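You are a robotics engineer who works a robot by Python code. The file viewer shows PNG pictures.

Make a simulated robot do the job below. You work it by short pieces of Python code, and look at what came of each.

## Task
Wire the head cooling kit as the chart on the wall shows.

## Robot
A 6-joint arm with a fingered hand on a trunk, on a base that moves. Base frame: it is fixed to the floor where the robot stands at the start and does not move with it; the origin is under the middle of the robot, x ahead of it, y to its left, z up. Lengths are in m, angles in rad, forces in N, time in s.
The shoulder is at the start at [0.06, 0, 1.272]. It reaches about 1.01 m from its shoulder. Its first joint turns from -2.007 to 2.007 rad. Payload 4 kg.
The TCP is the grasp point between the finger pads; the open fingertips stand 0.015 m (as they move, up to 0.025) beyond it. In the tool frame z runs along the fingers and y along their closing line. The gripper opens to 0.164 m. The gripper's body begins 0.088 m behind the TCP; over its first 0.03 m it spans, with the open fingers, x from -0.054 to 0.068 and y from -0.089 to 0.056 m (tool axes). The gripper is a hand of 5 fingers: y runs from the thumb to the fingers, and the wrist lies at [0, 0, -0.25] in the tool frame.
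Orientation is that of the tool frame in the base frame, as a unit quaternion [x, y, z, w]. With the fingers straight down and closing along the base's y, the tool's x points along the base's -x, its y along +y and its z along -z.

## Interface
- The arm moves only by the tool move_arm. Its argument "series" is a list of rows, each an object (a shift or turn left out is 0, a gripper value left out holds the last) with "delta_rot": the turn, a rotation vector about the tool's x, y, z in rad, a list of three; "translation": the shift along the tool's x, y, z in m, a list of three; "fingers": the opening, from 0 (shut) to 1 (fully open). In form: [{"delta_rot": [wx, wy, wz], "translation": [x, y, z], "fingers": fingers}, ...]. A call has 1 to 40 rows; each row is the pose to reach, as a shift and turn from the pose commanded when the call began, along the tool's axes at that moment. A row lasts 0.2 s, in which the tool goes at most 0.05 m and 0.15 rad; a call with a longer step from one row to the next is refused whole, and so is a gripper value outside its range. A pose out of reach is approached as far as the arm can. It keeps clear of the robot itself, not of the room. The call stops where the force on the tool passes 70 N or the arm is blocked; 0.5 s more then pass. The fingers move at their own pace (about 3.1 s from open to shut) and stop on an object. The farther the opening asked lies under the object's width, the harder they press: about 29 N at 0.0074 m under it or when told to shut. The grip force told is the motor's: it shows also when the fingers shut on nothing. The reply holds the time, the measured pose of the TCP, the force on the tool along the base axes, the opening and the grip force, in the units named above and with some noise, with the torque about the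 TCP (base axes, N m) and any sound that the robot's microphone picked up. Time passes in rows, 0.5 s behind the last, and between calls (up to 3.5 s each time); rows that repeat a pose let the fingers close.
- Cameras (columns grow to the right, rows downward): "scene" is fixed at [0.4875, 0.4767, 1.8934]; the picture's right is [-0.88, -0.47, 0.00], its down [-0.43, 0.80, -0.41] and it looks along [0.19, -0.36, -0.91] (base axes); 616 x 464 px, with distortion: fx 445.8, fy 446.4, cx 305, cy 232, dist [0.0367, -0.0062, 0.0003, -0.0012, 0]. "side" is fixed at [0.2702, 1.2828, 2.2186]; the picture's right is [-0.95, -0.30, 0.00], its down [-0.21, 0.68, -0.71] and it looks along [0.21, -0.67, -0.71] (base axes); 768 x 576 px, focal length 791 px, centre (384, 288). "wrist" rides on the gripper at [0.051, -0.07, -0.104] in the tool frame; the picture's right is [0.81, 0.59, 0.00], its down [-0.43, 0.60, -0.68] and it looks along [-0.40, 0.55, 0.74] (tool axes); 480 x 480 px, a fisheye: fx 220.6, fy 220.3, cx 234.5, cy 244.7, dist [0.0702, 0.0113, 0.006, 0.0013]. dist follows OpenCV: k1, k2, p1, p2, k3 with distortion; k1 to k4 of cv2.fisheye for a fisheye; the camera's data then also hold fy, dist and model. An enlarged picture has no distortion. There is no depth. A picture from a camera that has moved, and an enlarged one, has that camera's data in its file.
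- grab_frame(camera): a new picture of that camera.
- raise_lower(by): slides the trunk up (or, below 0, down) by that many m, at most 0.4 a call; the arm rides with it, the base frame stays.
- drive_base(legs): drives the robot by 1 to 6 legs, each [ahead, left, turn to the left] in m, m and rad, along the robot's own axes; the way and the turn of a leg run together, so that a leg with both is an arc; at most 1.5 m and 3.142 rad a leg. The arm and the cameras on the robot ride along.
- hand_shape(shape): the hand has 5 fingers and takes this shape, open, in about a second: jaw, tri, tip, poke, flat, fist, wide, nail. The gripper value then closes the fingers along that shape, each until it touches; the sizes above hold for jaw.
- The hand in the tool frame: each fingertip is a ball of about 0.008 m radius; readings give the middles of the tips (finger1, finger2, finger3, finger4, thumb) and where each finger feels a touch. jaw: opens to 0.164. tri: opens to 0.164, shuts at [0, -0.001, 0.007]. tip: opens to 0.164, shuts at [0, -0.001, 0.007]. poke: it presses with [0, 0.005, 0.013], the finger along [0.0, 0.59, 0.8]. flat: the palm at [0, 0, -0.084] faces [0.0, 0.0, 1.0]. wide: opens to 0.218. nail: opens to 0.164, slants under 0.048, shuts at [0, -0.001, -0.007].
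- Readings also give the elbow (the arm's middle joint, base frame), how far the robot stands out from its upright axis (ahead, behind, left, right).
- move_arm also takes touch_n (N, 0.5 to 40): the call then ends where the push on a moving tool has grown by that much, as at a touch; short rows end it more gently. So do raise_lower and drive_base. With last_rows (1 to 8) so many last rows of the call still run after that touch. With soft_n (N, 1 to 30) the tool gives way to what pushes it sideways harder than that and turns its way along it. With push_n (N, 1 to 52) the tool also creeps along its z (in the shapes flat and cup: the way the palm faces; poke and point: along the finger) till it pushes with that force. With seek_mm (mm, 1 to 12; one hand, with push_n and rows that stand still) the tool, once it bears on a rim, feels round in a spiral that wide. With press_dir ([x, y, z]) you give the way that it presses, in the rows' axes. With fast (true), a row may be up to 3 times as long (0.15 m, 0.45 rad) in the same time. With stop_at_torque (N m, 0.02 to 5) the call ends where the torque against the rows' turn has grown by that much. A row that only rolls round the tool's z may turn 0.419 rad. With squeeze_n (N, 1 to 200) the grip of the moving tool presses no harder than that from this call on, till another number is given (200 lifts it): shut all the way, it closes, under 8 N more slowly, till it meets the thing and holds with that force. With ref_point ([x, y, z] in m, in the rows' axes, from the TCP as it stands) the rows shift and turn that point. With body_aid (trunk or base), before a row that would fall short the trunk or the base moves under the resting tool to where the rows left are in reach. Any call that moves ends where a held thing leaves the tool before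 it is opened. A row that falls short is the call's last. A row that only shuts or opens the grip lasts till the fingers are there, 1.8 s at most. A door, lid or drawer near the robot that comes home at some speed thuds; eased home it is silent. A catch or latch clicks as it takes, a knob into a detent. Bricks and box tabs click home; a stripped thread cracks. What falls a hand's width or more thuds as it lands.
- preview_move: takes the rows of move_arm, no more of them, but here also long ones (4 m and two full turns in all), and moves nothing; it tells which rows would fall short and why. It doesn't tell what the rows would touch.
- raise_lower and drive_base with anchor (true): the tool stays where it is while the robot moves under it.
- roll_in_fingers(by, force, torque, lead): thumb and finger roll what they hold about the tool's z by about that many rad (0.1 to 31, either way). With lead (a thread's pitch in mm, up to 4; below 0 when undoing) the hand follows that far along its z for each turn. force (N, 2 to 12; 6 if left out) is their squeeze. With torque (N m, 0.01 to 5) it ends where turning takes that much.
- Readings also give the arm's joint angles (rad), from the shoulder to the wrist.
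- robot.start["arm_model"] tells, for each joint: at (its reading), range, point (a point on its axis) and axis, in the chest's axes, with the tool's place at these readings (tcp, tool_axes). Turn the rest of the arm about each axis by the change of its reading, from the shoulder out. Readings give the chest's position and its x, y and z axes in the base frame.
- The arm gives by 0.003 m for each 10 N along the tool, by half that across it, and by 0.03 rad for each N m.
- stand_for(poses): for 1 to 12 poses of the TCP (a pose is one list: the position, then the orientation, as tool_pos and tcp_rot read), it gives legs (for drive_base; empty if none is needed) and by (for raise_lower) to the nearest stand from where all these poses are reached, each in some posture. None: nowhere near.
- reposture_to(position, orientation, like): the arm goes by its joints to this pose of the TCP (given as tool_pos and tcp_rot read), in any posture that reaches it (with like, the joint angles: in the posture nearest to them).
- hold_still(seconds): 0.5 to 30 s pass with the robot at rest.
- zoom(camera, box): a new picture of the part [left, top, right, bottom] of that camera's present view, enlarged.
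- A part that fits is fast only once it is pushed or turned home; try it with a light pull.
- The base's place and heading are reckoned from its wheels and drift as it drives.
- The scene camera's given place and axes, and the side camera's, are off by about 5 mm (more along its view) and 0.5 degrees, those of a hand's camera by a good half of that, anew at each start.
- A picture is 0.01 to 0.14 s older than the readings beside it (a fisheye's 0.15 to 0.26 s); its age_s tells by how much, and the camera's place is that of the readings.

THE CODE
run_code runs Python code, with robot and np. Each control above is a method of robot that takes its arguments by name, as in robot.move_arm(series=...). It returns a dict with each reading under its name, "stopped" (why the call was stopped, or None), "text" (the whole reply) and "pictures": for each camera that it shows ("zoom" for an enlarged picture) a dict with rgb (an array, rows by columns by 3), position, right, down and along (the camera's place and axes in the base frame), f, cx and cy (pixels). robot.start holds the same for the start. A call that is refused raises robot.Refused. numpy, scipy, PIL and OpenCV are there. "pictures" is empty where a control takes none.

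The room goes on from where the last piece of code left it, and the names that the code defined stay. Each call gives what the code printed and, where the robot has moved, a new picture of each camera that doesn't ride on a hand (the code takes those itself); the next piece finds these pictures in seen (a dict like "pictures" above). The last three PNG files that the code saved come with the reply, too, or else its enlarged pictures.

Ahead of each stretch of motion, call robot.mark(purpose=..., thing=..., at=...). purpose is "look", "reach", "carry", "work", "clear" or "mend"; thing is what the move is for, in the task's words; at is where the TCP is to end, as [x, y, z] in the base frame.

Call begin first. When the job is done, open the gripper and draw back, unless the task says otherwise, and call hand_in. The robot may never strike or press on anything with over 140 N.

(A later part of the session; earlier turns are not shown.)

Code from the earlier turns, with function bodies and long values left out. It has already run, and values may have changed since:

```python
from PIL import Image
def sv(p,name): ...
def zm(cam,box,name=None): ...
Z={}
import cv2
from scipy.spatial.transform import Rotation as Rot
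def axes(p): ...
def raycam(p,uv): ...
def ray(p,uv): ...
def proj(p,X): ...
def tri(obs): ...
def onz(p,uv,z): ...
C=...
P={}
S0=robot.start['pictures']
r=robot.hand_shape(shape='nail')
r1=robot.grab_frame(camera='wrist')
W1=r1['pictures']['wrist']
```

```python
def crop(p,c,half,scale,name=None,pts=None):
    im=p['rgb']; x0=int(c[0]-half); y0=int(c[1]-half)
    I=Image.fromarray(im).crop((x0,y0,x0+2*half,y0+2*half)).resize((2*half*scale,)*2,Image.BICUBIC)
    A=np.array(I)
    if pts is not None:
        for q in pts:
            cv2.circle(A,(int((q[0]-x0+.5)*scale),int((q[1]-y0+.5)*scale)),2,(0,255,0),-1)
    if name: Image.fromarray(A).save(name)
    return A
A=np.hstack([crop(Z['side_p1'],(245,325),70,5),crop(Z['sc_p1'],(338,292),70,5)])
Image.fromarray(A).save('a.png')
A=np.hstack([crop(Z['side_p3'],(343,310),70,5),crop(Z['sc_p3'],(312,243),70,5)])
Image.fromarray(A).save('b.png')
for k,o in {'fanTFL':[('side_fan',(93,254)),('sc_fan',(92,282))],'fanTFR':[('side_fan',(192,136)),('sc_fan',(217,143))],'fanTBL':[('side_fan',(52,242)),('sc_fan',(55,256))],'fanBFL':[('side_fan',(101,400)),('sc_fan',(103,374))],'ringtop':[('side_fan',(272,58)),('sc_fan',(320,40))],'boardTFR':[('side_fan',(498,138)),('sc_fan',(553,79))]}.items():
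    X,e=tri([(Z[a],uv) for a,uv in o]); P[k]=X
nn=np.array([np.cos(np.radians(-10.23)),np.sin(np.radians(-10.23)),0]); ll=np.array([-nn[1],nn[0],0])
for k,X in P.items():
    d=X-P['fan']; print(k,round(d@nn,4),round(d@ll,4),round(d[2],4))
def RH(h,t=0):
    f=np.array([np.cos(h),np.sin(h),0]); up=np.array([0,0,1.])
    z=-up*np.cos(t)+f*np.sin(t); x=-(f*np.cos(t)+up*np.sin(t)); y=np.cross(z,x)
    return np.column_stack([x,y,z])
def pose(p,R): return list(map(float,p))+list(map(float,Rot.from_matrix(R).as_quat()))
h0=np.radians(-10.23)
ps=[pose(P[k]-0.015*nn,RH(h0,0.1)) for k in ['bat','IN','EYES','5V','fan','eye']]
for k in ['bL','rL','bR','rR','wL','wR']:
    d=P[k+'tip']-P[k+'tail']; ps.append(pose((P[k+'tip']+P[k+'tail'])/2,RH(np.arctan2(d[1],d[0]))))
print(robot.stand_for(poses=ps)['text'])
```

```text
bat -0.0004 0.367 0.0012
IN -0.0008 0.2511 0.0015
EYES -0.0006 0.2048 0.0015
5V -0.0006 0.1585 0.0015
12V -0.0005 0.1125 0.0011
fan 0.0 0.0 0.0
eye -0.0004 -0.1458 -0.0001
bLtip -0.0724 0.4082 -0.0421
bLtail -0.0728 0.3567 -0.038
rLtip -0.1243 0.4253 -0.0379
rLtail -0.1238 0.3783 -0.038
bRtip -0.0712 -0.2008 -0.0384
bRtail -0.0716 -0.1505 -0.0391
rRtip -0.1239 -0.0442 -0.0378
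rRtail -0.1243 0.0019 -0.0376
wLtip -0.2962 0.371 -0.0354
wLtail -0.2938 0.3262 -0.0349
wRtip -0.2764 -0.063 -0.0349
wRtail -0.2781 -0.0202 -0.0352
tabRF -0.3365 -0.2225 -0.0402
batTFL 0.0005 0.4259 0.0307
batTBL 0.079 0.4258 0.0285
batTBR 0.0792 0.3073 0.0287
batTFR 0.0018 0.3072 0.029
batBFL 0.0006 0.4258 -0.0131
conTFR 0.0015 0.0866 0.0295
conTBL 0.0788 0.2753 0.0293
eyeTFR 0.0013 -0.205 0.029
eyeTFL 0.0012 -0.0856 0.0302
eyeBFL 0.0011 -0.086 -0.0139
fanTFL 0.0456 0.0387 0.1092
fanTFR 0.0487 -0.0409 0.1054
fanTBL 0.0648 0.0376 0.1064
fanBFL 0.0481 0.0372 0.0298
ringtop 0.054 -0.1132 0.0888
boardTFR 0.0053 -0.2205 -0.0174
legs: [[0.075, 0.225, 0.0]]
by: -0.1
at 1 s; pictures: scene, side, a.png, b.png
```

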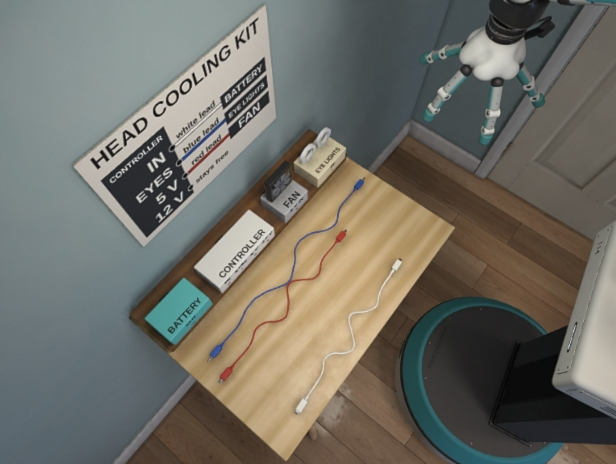

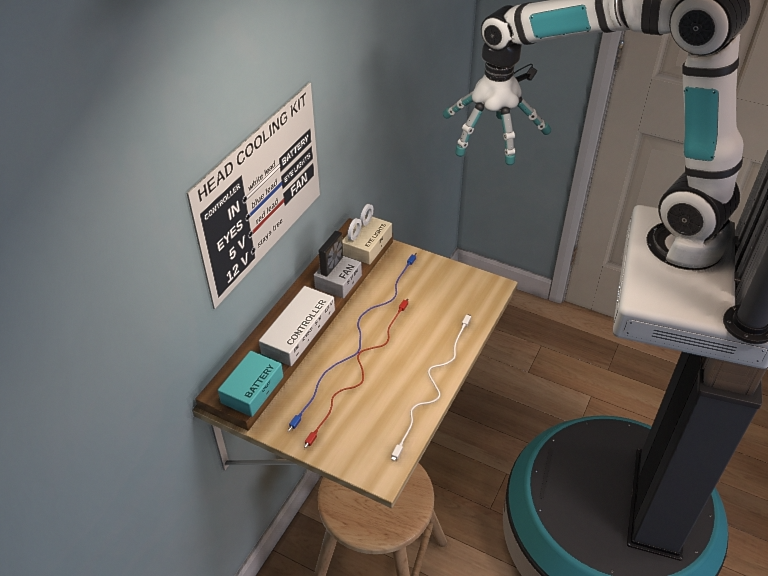

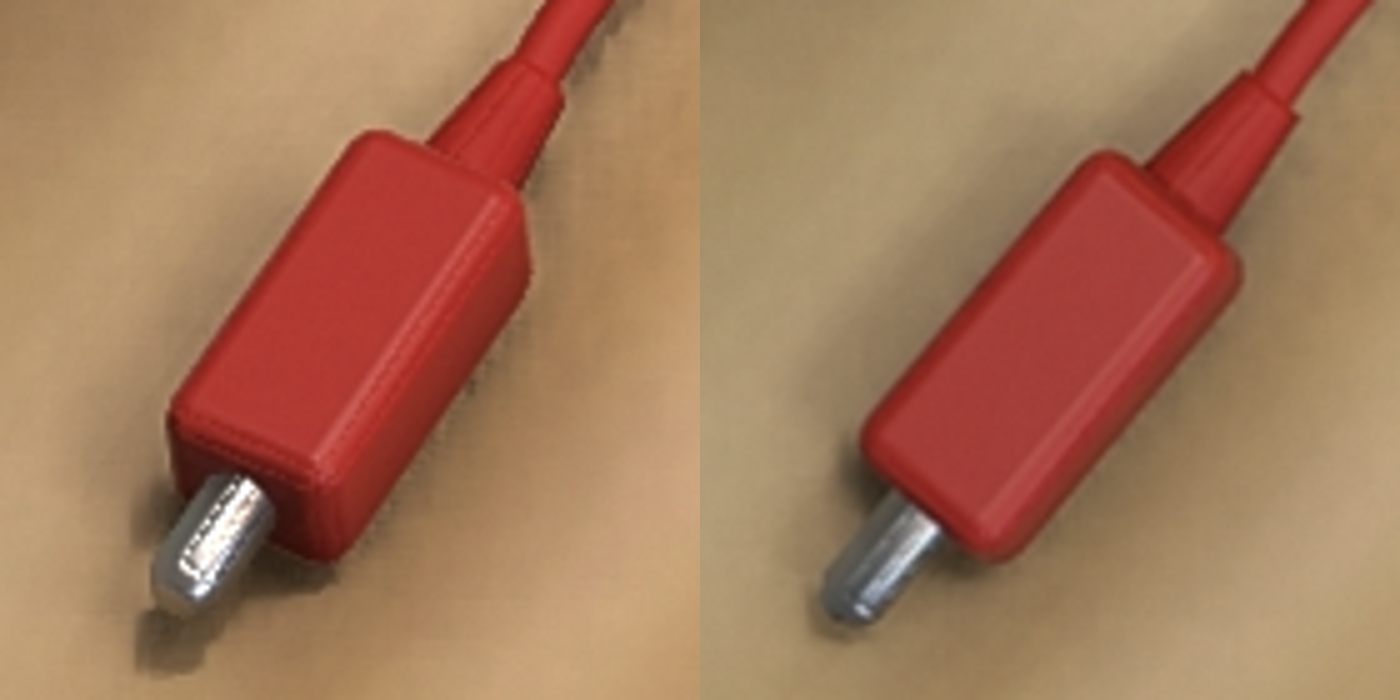

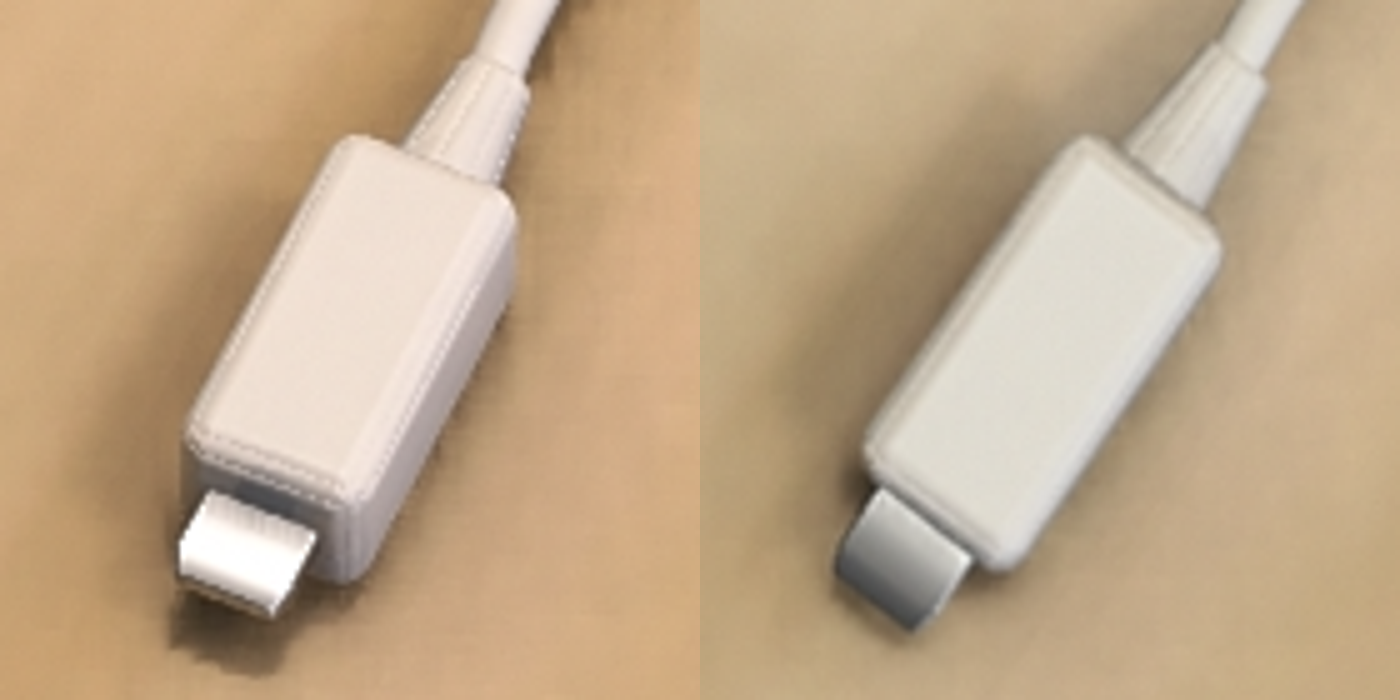

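```python
def RY(h,t=0):
    # tool y points along heading h, z down, tilted by t (wrist back)
    f=np.array([np.cos(h),np.sin(h),0]); up=np.array([0,0,1.])
    z=-up*np.cos(t)+f*np.sin(t); y=f*np.cos(t)+up*np.sin(t); x=np.cross(y,z)
    return np.column_stack([x,y,z])
cur=dict(p=np.array(r['tool_pos']),R=Rot.from_quat(r['tcp_rot']).as_matrix())
def row(p,R,p0=None,R0=None,f=None):
    p0=cur['p'] if p0 is None else p0; R0=cur['R'] if R0 is None else R0
    d={'translation':list(map(float,R0.T@(np.array(p)-p0))),'delta_rot':list(map(float,Rot.from_matrix(R0.T@R).as_rotvec()))}
    if f is not None: d['fingers']=float(f)
    return d
sh=np.array([0.06,0.21,0])
for k in ['bat','IN','fan','eye']:
    print(k,robot.preview_move(series=[row(P[k]-0.028*nn-sh,RY(h0))])['text'])
for k in ['bL','rL','bR','rR','wL','wR']:
    d=P[k+'tip']-P[k+'tail']; h=np.arctan2(d[1],d[0]); p=P[k+'tail']-sh
    print(k,np.degrees(h),robot.preview_move(series=[row(p+[0,0,0.1],RY(h0)),row(p,RY(h))])['text'])
print(r.keys()); print(r['tcp_rot'],r['fingertips'])
```

```text
bat every row is in reach
fingertips at the last pose, as now bent (base frame): [[0.703, 0.304, 0.911], [0.8, 0.227, 0.894], [0.781, 0.123, 0.894], [0.664, 0.084, 0.911], [0.63, 0.203, 0.894]]
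IN every row is in reach
fingertips at the last pose, as now bent (base frame): [[0.682, 0.19, 0.911], [0.779, 0.113, 0.894], [0.761, 0.009, 0.894], [0.643, -0.03, 0.911], [0.61, 0.089, 0.894]]
fan every row is in reach
fingertips at the last pose, as now bent (base frame): [[0.639, -0.057, 0.909], [0.736, -0.134, 0.892], [0.717, -0.239, 0.892], [0.6, -0.278, 0.909], [0.566, -0.158, 0.892]]
eye every row is in reach
fingertips at the last pose, as now bent (base frame): [[0.613, -0.201, 0.909], [0.71, -0.278, 0.892], [0.691, -0.382, 0.892], [0.573, -0.421, 0.909], [0.54, -0.301, 0.892]]
bL 79.36018029511024 every row is in reach
fingertips at the last pose, as now bent (base frame): [[0.557, 0.17, 0.872], [0.635, 0.267, 0.855], [0.739, 0.247, 0.855], [0.777, 0.129, 0.872], [0.657, 0.097, 0.855]]
rL 80.41129520325667 every row is in reach
fingertips at the last pose, as now bent (base frame): [[0.511, 0.199, 0.872], [0.587, 0.296, 0.855], [0.691, 0.279, 0.855], [0.732, 0.162, 0.872], [0.612, 0.127, 0.855]]
bR -99.75550200349996 would fall short: row 2 (row 2: joint 6 at its end (1 is at the shoulder); short by 0.043 m and 2.042 rad; another posture of the arm reaches the last pose; with body_aid the robot looks for a place from which the rows are in reach)
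fingertips at the last pose, as now bent (base frame): [[0.702, -0.298, 0.87], [0.625, -0.395, 0.853], [0.521, -0.377, 0.853], [0.481, -0.26, 0.87], [0.6, -0.225, 0.853]]
rR -99.80841100197286 would fall short: row 2 (row 2: joint 6 at its end (1 is at the shoulder); short by 0.038 m and 1.78 rad; another posture of the arm reaches the last pose; with body_aid the robot looks for a place from which the rows are in reach)
fingertips at the last pose, as now bent (base frame): [[0.677, -0.138, 0.872], [0.6, -0.236, 0.854], [0.496, -0.218, 0.854], [0.456, -0.101, 0.872], [0.575, -0.066, 0.855]]
wL 82.8621855814271 every row is in reach
fingertips at the last pose, as now bent (base frame): [[0.335, 0.172, 0.875], [0.407, 0.273, 0.858], [0.512, 0.26, 0.858], [0.557, 0.145, 0.875], [0.439, 0.105, 0.858]]
wR -98.02509248817982 would fall short: row 2 (row 2: joint 6 at its end (1 is at the shoulder); short by 0.037 m and 1.798 rad; another posture of the arm reaches the last pose; with body_aid the robot looks for a place from which the rows are in reach)
fingertips at the last pose, as now bent (base frame): [[0.521, -0.129, 0.874], [0.447, -0.229, 0.857], [0.342, -0.215, 0.857], [0.299, -0.099, 0.874], [0.417, -0.06, 0.857]]
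dict_keys(['stopped', 'text', 'time_s', 'tool_pos', 'tcp_rot', 'force', 'torque', 'width', 'finger_force', 'shape', 'fingertips', 'joint angles', 'elbow', 'trunk travel left (down, up)', 'robot x, y, heading', 'stands out', 'chest position', 'chest axes', 'pictures'])
[0.001, 1.0, -0.001, 0.0] [[0.1121, -0.0353, -0.009], [0.0533, 0.0731, 0.0075], [-0.0533, 0.0732, 0.0063], [-0.1127, -0.0358, -0.0088], [0.0007, -0.0898, 0.0066]]
at 1 s; pictures: scene, side
```

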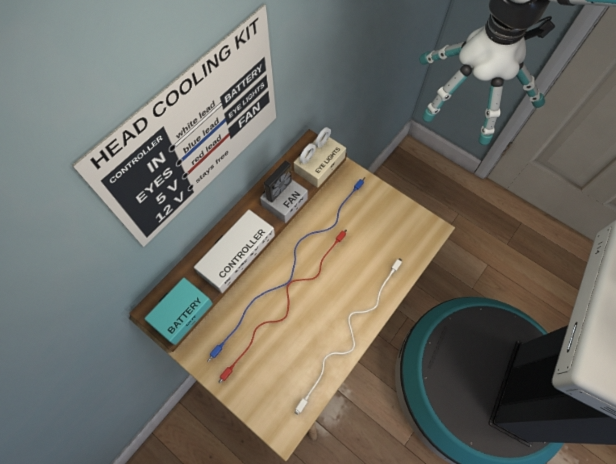

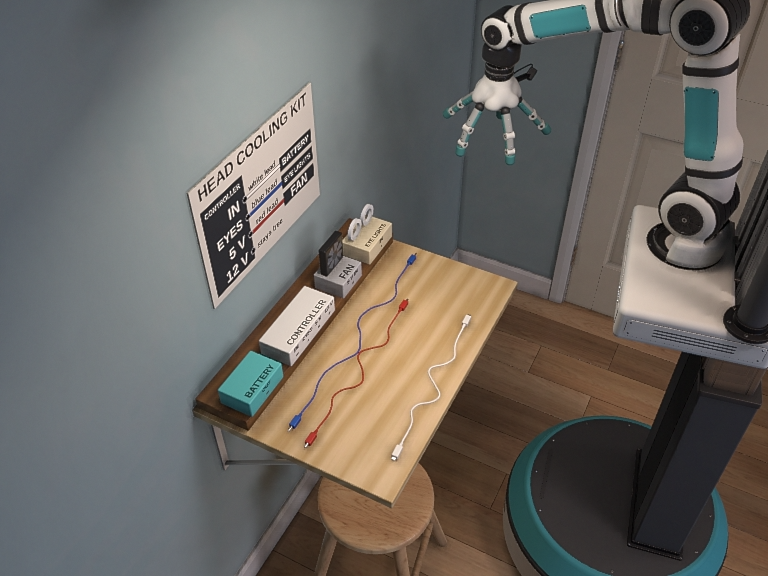

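```python
WP=[]  # wrist pictures with readings
def rd(r):
    return dict(p=np.array(r['tool_pos']),R=Rot.from_quat(r['tcp_rot']).as_matrix(),tips=np.array(r['fingertips']),q=np.array(r['joint angles']),base=np.array(r['robot x, y, heading']))
def wrist(name=None):
    r=robot.grab_frame(camera='wrist'); p=r['pictures']['wrist']
    if 'tool_pos' in r: p['rd']=rd(r)
    WP.append(p)
    if name: Image.fromarray(p['rgb']).resize((960,960),Image.LANCZOS).save(name)
    return p
print(r1.keys())
robot.mark(purpose='reach',thing='plug of the red lead',at=[0.55,0.036,1.224])
r=robot.drive_base(legs=[[0.06,0.21,0.0]]); print(r['text'])
w=wrist('a.png')
```

```text
dict_keys(['stopped', 'text', 'taken', 'pictures'])
time_s: 3.0
tool_pos: [0.55, 0.0342, 1.2249]
tcp_rot: [0.002, 1.0, -0.001, -0.001]
force: [-0.3, 1.3, 0.1]
torque: [-0.03, 0.02, 0.0]
width: 0.1641
finger_force: 0.1
shape: nail
fingertips: [[0.1143, -0.0371, -0.0115], [0.0533, 0.0731, 0.0075], [-0.0533, 0.0732, 0.0063], [-0.113, -0.0369, -0.0122], [0.0007, -0.0898, 0.0066]]
joint angles: [0.387, 0.122, 0.0, 1.901, -0.002, 1.119, -1.958]
elbow: [0.1989, 0.1763, 1.6167]
trunk travel left (down, up): [-0.8, 0.19]
robot x, y, heading: [0.0614, 0.2077, -0.003]
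stands out: [0.615, 0.331, 0.308, 0.308]
chest position: [0.0633, 0.2088, 1.272]
chest axes: [[1.0, -0.0024, -0.0011], [0.0024, 1.0, -0.0006], [0.0011, 0.0006, 1.0]]
at 3 s; pictures: scene, side, a.png
```

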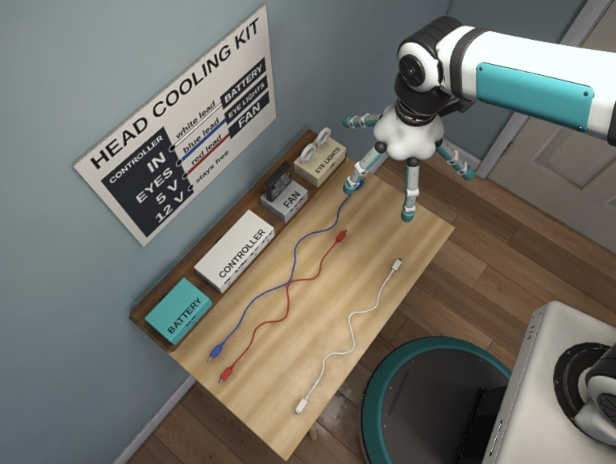

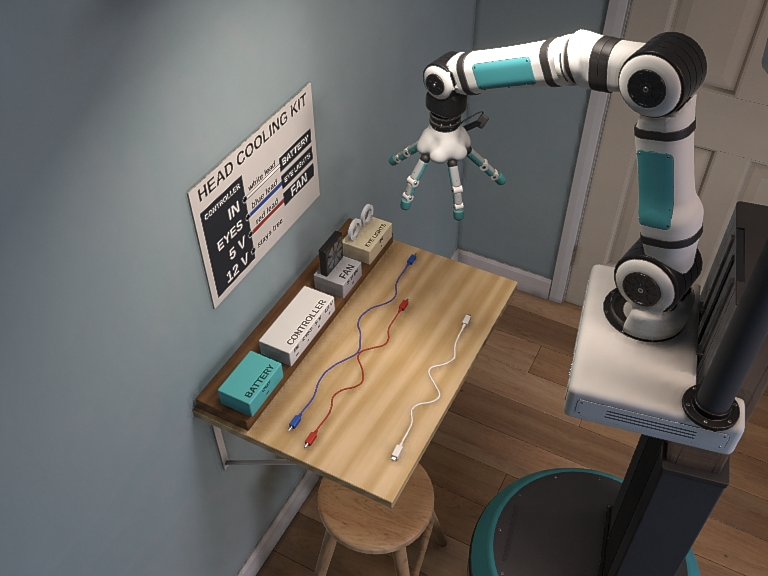

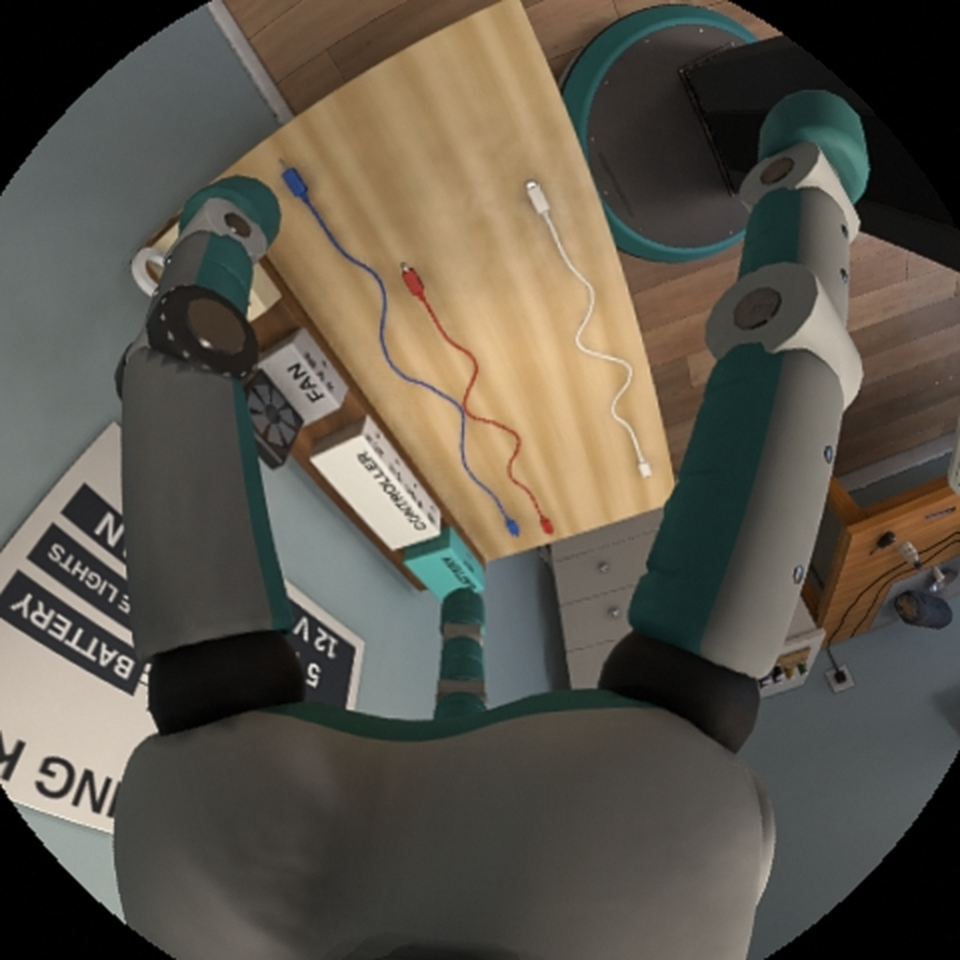

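```python
from scipy.spatial.transform import Slerp
VIEWS=[]
def zoom_at(cam,full,X,half):
    # 4:3 (or square for wrist) enlargement about the projection of X
    u,v=proj(full,X); H,W=full['rgb'].shape[:2]
    hw=half; hh=half*H/W
    u=min(max(u,hw),W-hw); v=min(max(v,hh),H-hh)
    return zm(cam,[int(round(u-hw)),int(round(v-hh)),int(round(u-hw))+int(2*hw),int(round(v-hh))+int(round(2*hh))])
last=r
HP=[]
HP.append(dict(rd=rd(r),w=w,side=zoom_at('side',S0['side'],np.array(r['tool_pos'])+[0,0,0.05],84),scene=zoom_at('scene',S0['scene'],np.array(r['tool_pos'])+[0,0,0.05],100)))
WZ=[]
for k in ['fan','5V','IN','bat','rRtail','wRtail','bRtail']:
    z=zoom_at('wrist',w,P[k],40); z['tag']=k; z['pose']=0; WZ.append(z)
print({a:b for a,b in WZ[0].items() if a!='rgb'},WZ[0]['rgb'].shape)
print({a:b for a,b in w.items() if a!='rgb'})
Image.fromarray(np.vstack([np.hstack([z['rgb'] for z in WZ[:3]]),np.hstack([z['rgb'] for z in WZ[3:6]])])).save('a.png')
cur=dict(p=np.array(r['tool_pos']),R=Rot.from_quat(r['tcp_rot']).as_matrix())
def ease(n):
    t=np.arange(1,n+1)/n; return 0.35*t+0.65*(0.5-0.5*np.cos(np.pi*t))
def send(poses,fing=None,**kw):
    global last
    rows=[row(p,R,f=(None if fing is None else (fing[i] if hasattr(fing,'__len__') else fing))) for i,(p,R) in enumerate(poses)]
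    r=robot.move_arm(series=rows,**kw); last=r
    if r['stopped']:
        cur['p']=np.array(r['tool_pos']); cur['R']=Rot.from_quat(r['tcp_rot']).as_matrix()
    else:
        cur['p']=np.array(poses[-1][0],float); cur['R']=np.array(poses[-1][1])
    return r
def line(p,R=None,v=0.035,wv=0.11,nmin=2):
    R=cur['R'] if R is None else R; p=np.array(p,float)
    rv=Rot.from_matrix(cur['R'].T@R).as_rotvec()
    n=int(max(nmin,np.ceil(np.linalg.norm(p-cur['p'])/v),np.ceil(np.linalg.norm(rv)/wv)))
    return [(cur['p']+s*(p-cur['p']),cur['R']@Rot.from_rotvec(s*rv).as_matrix()) for s in ease(n)]
def fo(wd): return wd/0.164
```

```text
{'position': array([ 0.4982, -0.0372,  1.3293]), 'right': array([-0.8071,  0.5905,  0.0013]), 'down': array([0.436 , 0.5944, 0.6757]), 'along': array([ 0.3982,  0.546 , -0.7371]), 'f': 1097.0, 'cx': 647.9, 'cy': 606.7, 'age_s': 0.194, 'tag': 'fan', 'pose': 0} (480, 480, 3)
{'position': array([ 0.4982, -0.0372,  1.3293]), 'right': array([-0.8071,  0.5905,  0.0013]), 'down': array([0.436 , 0.5944, 0.6757]), 'along': array([ 0.3982,  0.546 , -0.7371]), 'f': 220.6, 'cx': 234.5, 'cy': 244.7, 'fy': 220.3, 'dist': array([0.0702, 0.0113, 0.006 , 0.0013]), 'model': 'fisheye', 'age_s': 0.194}
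at 3 s; pictures: a.png
```

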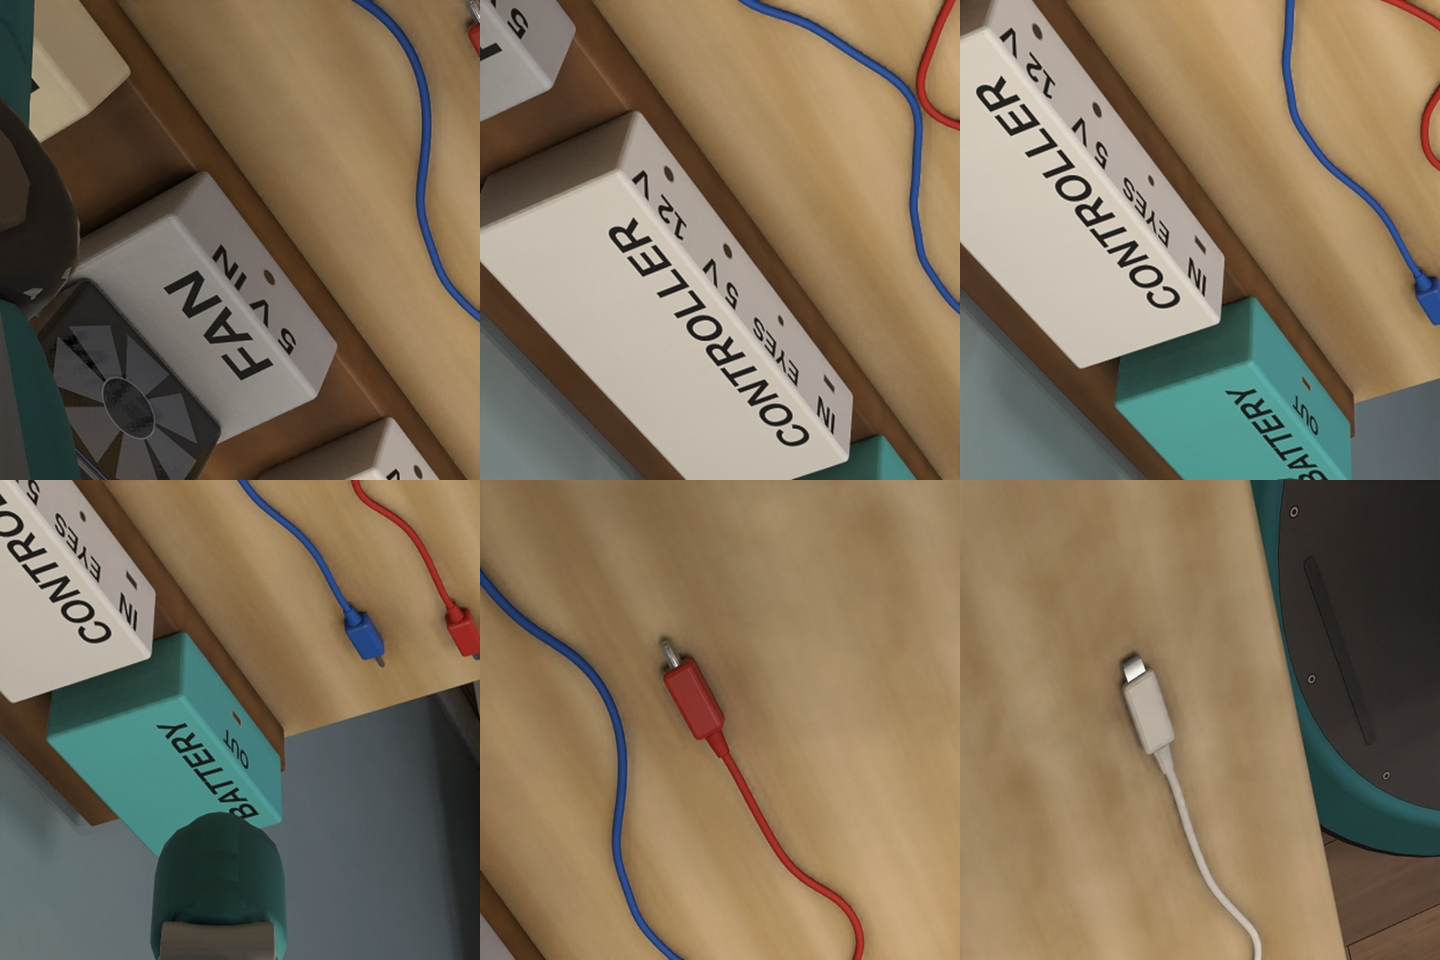

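```python
robot.mark(purpose='reach',thing='plug of the red lead',at=[0.605,0.04,1.0])
r=send(line([0.605,0.04,1.0],RY(h0)),fing=fo(0.04)); print(r['text'])
def snap(tags,half=40):
    w=wrist(); i=len(HP)
    d=dict(rd=rd(last),w=w,side=zoom_at('side',S0['side'],np.array(last['tool_pos'])+[0,0,0.03],84),scene=zoom_at('scene',S0['scene'],np.array(last['tool_pos'])+[0,0,0.03],68))
    HP.append(d); out=[]
    for k in tags:
        z=zoom_at('wrist',w,P[k],half); z['tag']=k; z['pose']=i; WZ.append(z); out.append(z)
    return d,out
def tile(ims,n=3,name=None):
    ims=[i['rgb'] if isinstance(i,dict) else i for i in ims]
    H=max(i.shape[0] for i in ims); W=max(i.shape[1] for i in ims)
    rows=(len(ims)+n-1)//n; A=np.zeros((H*rows,W*min(n,len(ims)),3),np.uint8)
    for k,i in enumerate(ims): A[(k//n)*H:(k//n)*H+i.shape[0],(k%n)*W:(k%n)*W+i.shape[1]]=i
    if name: Image.fromarray(A).save(name)
    return A
d,o=snap(['fan','5V','eye','rRtail','bRtail','IN'])
tile(o,3,'b.png'); Image.fromarray(d['w']['rgb']).resize((960,960),Image.LANCZOS).save('a.png'); tile([d['side'],d['scene']],2,'c.png');
```

```text
time_s: 7.1
tool_pos: [0.6042, 0.0392, 1.0007]
tcp_rot: [0.766, 0.643, -0.002, -0.001]
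force: [-0.5, 0.5, 0.8]
torque: [-0.02, 0.01, -0.01]
width: 0.0402
finger_force: 0.1
shape: nail
fingertips: [[0.1113, -0.0356, -0.0087], [0.0151, 0.0218, -0.0075], [-0.016, 0.0223, -0.008], [-0.111, -0.0362, -0.009], [-0.0006, -0.0285, -0.0063]]
joint angles: [0.337, 0.588, 0.0, 1.88, -0.002, 0.674, -0.164]
elbow: [0.3355, 0.1323, 1.5438]
joints allow a turn about the tool's z of: [3.142, -2.793]
trunk travel left (down, up): [-0.8, 0.19]
robot x, y, heading: [0.0614, 0.2078, -0.003]
stands out: [0.62, 0.331, 0.308, 0.308]
chest position: [0.0634, 0.2088, 1.2715]
chest axes: [[1.0, -0.0025, -0.0015], [0.0025, 1.0, -0.0002], [0.0015, 0.0002, 1.0]]
at 7 s; pictures: scene, side, b.png, a.png, c.png
```

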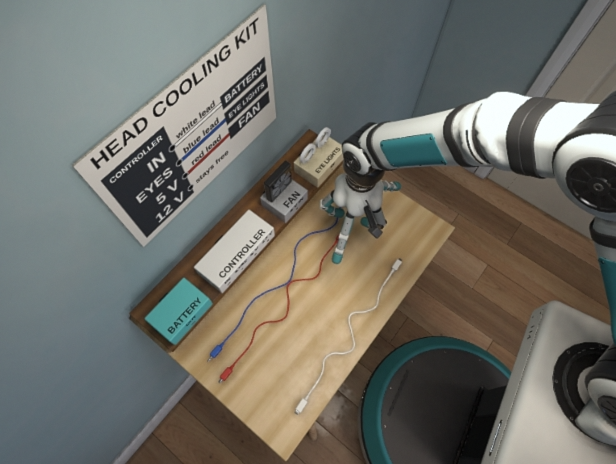

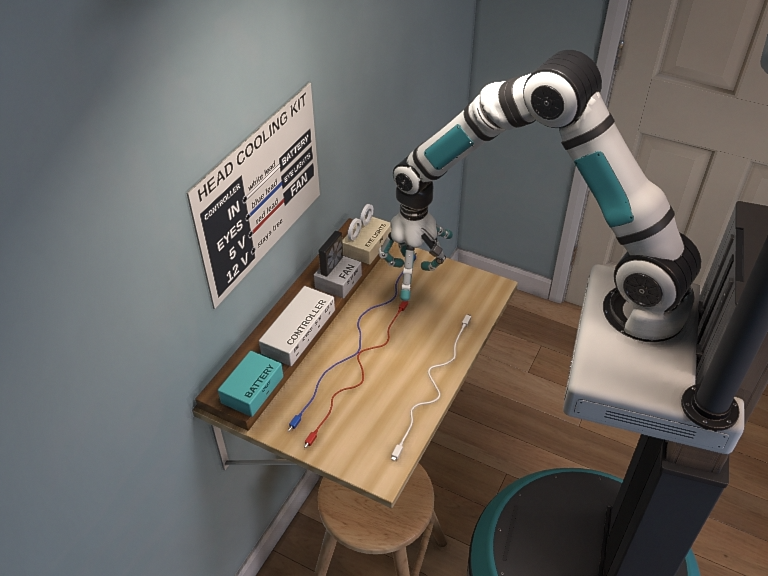

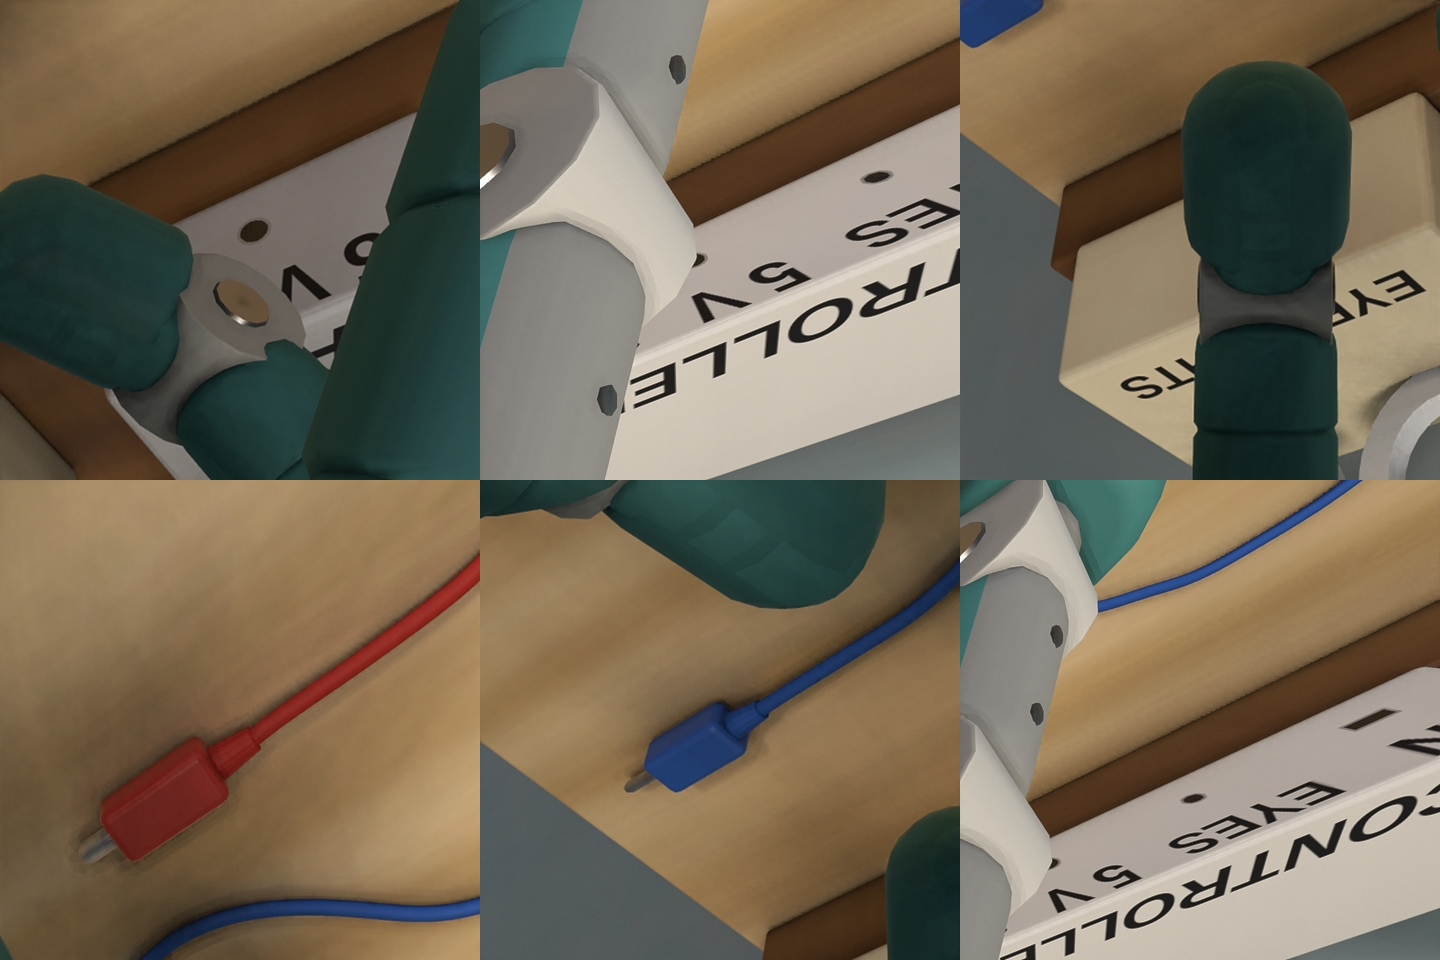

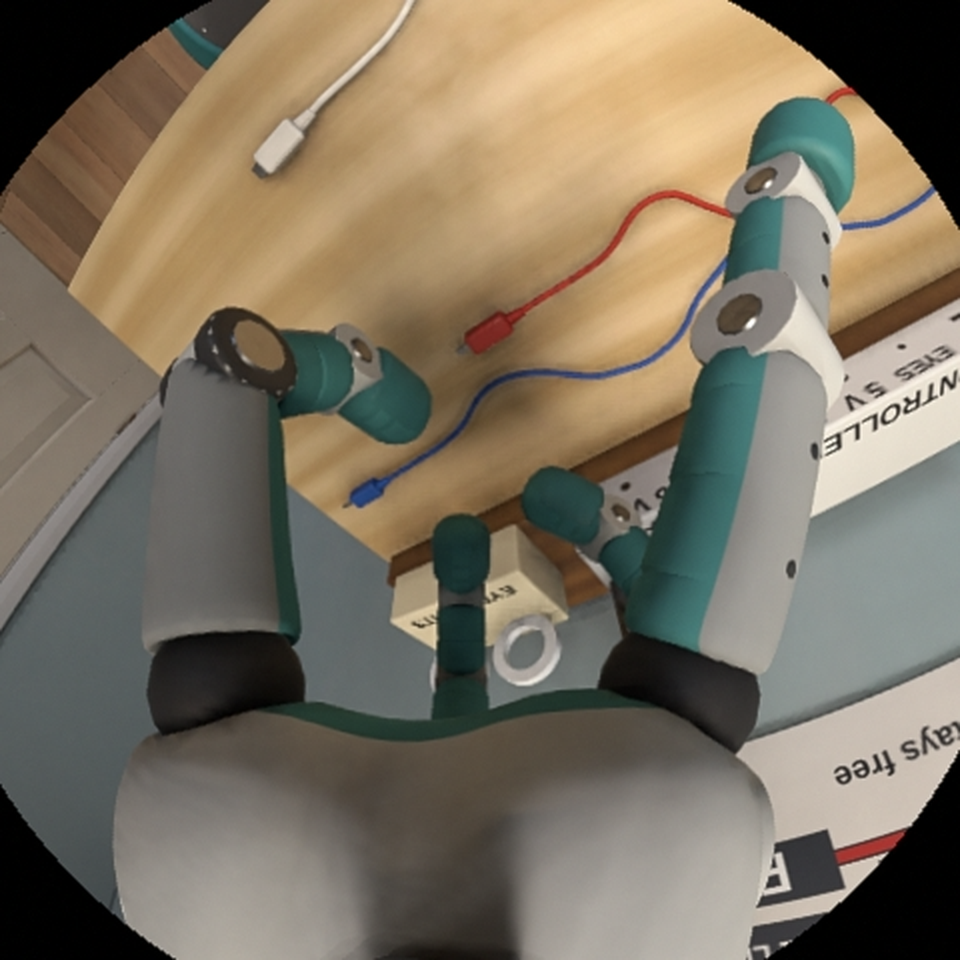

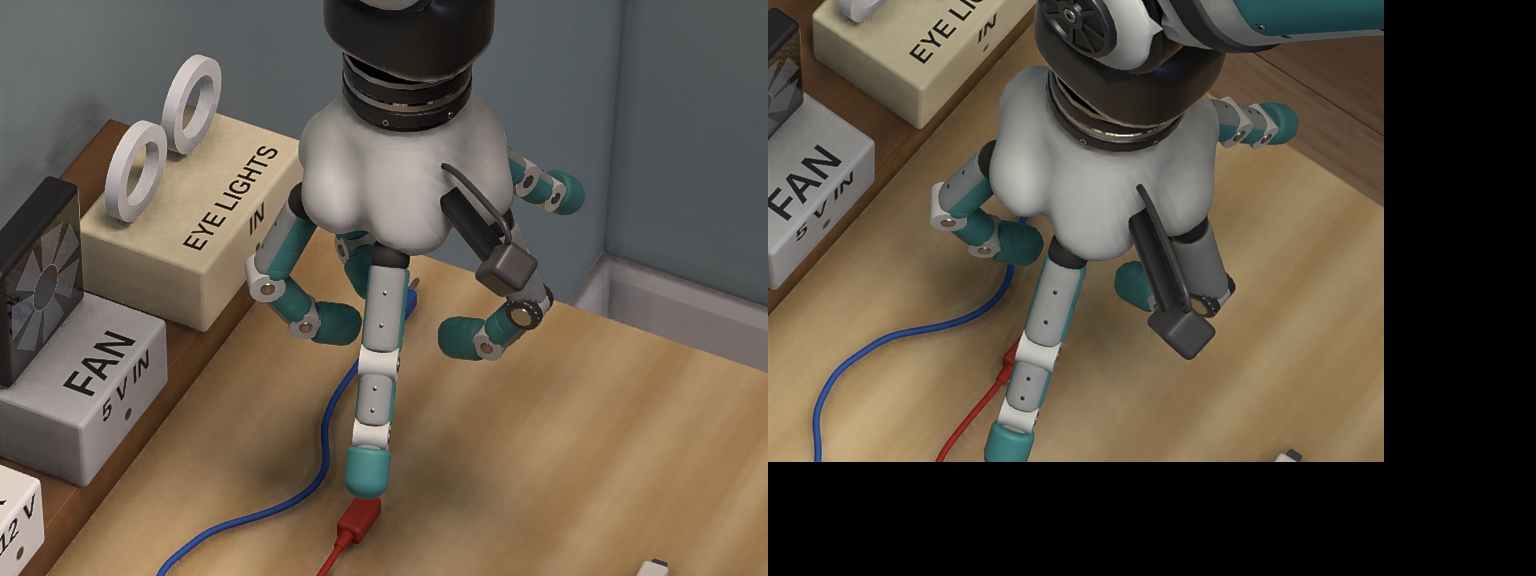

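```python
robot.mark(purpose='reach',thing='plug of the red lead',at=[0.605,0.04,1.0])
r=robot.hand_shape(shape='jaw'); last=r; print(r['text'])
d,o=snap(['fan','5V','eye','rRtail','bRtail','IN','wRtail','bat','12V'])
tile(o,3,'b.png'); Image.fromarray(d['w']['rgb']).resize((960,960),Image.LANCZOS).save('a.png'); tile([d['side'],d['scene']],2,'c.png');
```

```text
time_s: 8.0
tool_pos: [0.6041, 0.0392, 1.0006]
tcp_rot: [0.766, 0.643, -0.002, -0.001]
force: [0.2, 0.5, 0.5]
torque: [0.03, 0.02, 0.0]
width: 0.1589
finger_force: 0.0
shape: jaw
fingertips: [[0.0872, -0.0279, 0.0062], [0.0524, 0.0726, 0.0072], [-0.0517, 0.0718, 0.0064], [-0.0874, -0.0282, 0.0063], [-0.0006, -0.0885, 0.0071]]
joint angles: [0.337, 0.588, 0.0, 1.88, -0.002, 0.675, -0.164]
elbow: [0.3355, 0.1323, 1.5438]
trunk travel left (down, up): [-0.8, 0.19]
robot x, y, heading: [0.0614, 0.2078, -0.003]
stands out: [0.635, 0.331, 0.308, 0.308]
chest position: [0.0634, 0.2088, 1.2715]
chest axes: [[1.0, -0.0025, -0.0015], [0.0025, 1.0, -0.0002], [0.0015, 0.0002, 1.0]]
at 8 s; pictures: scene, side, b.png, a.png, c.png
```

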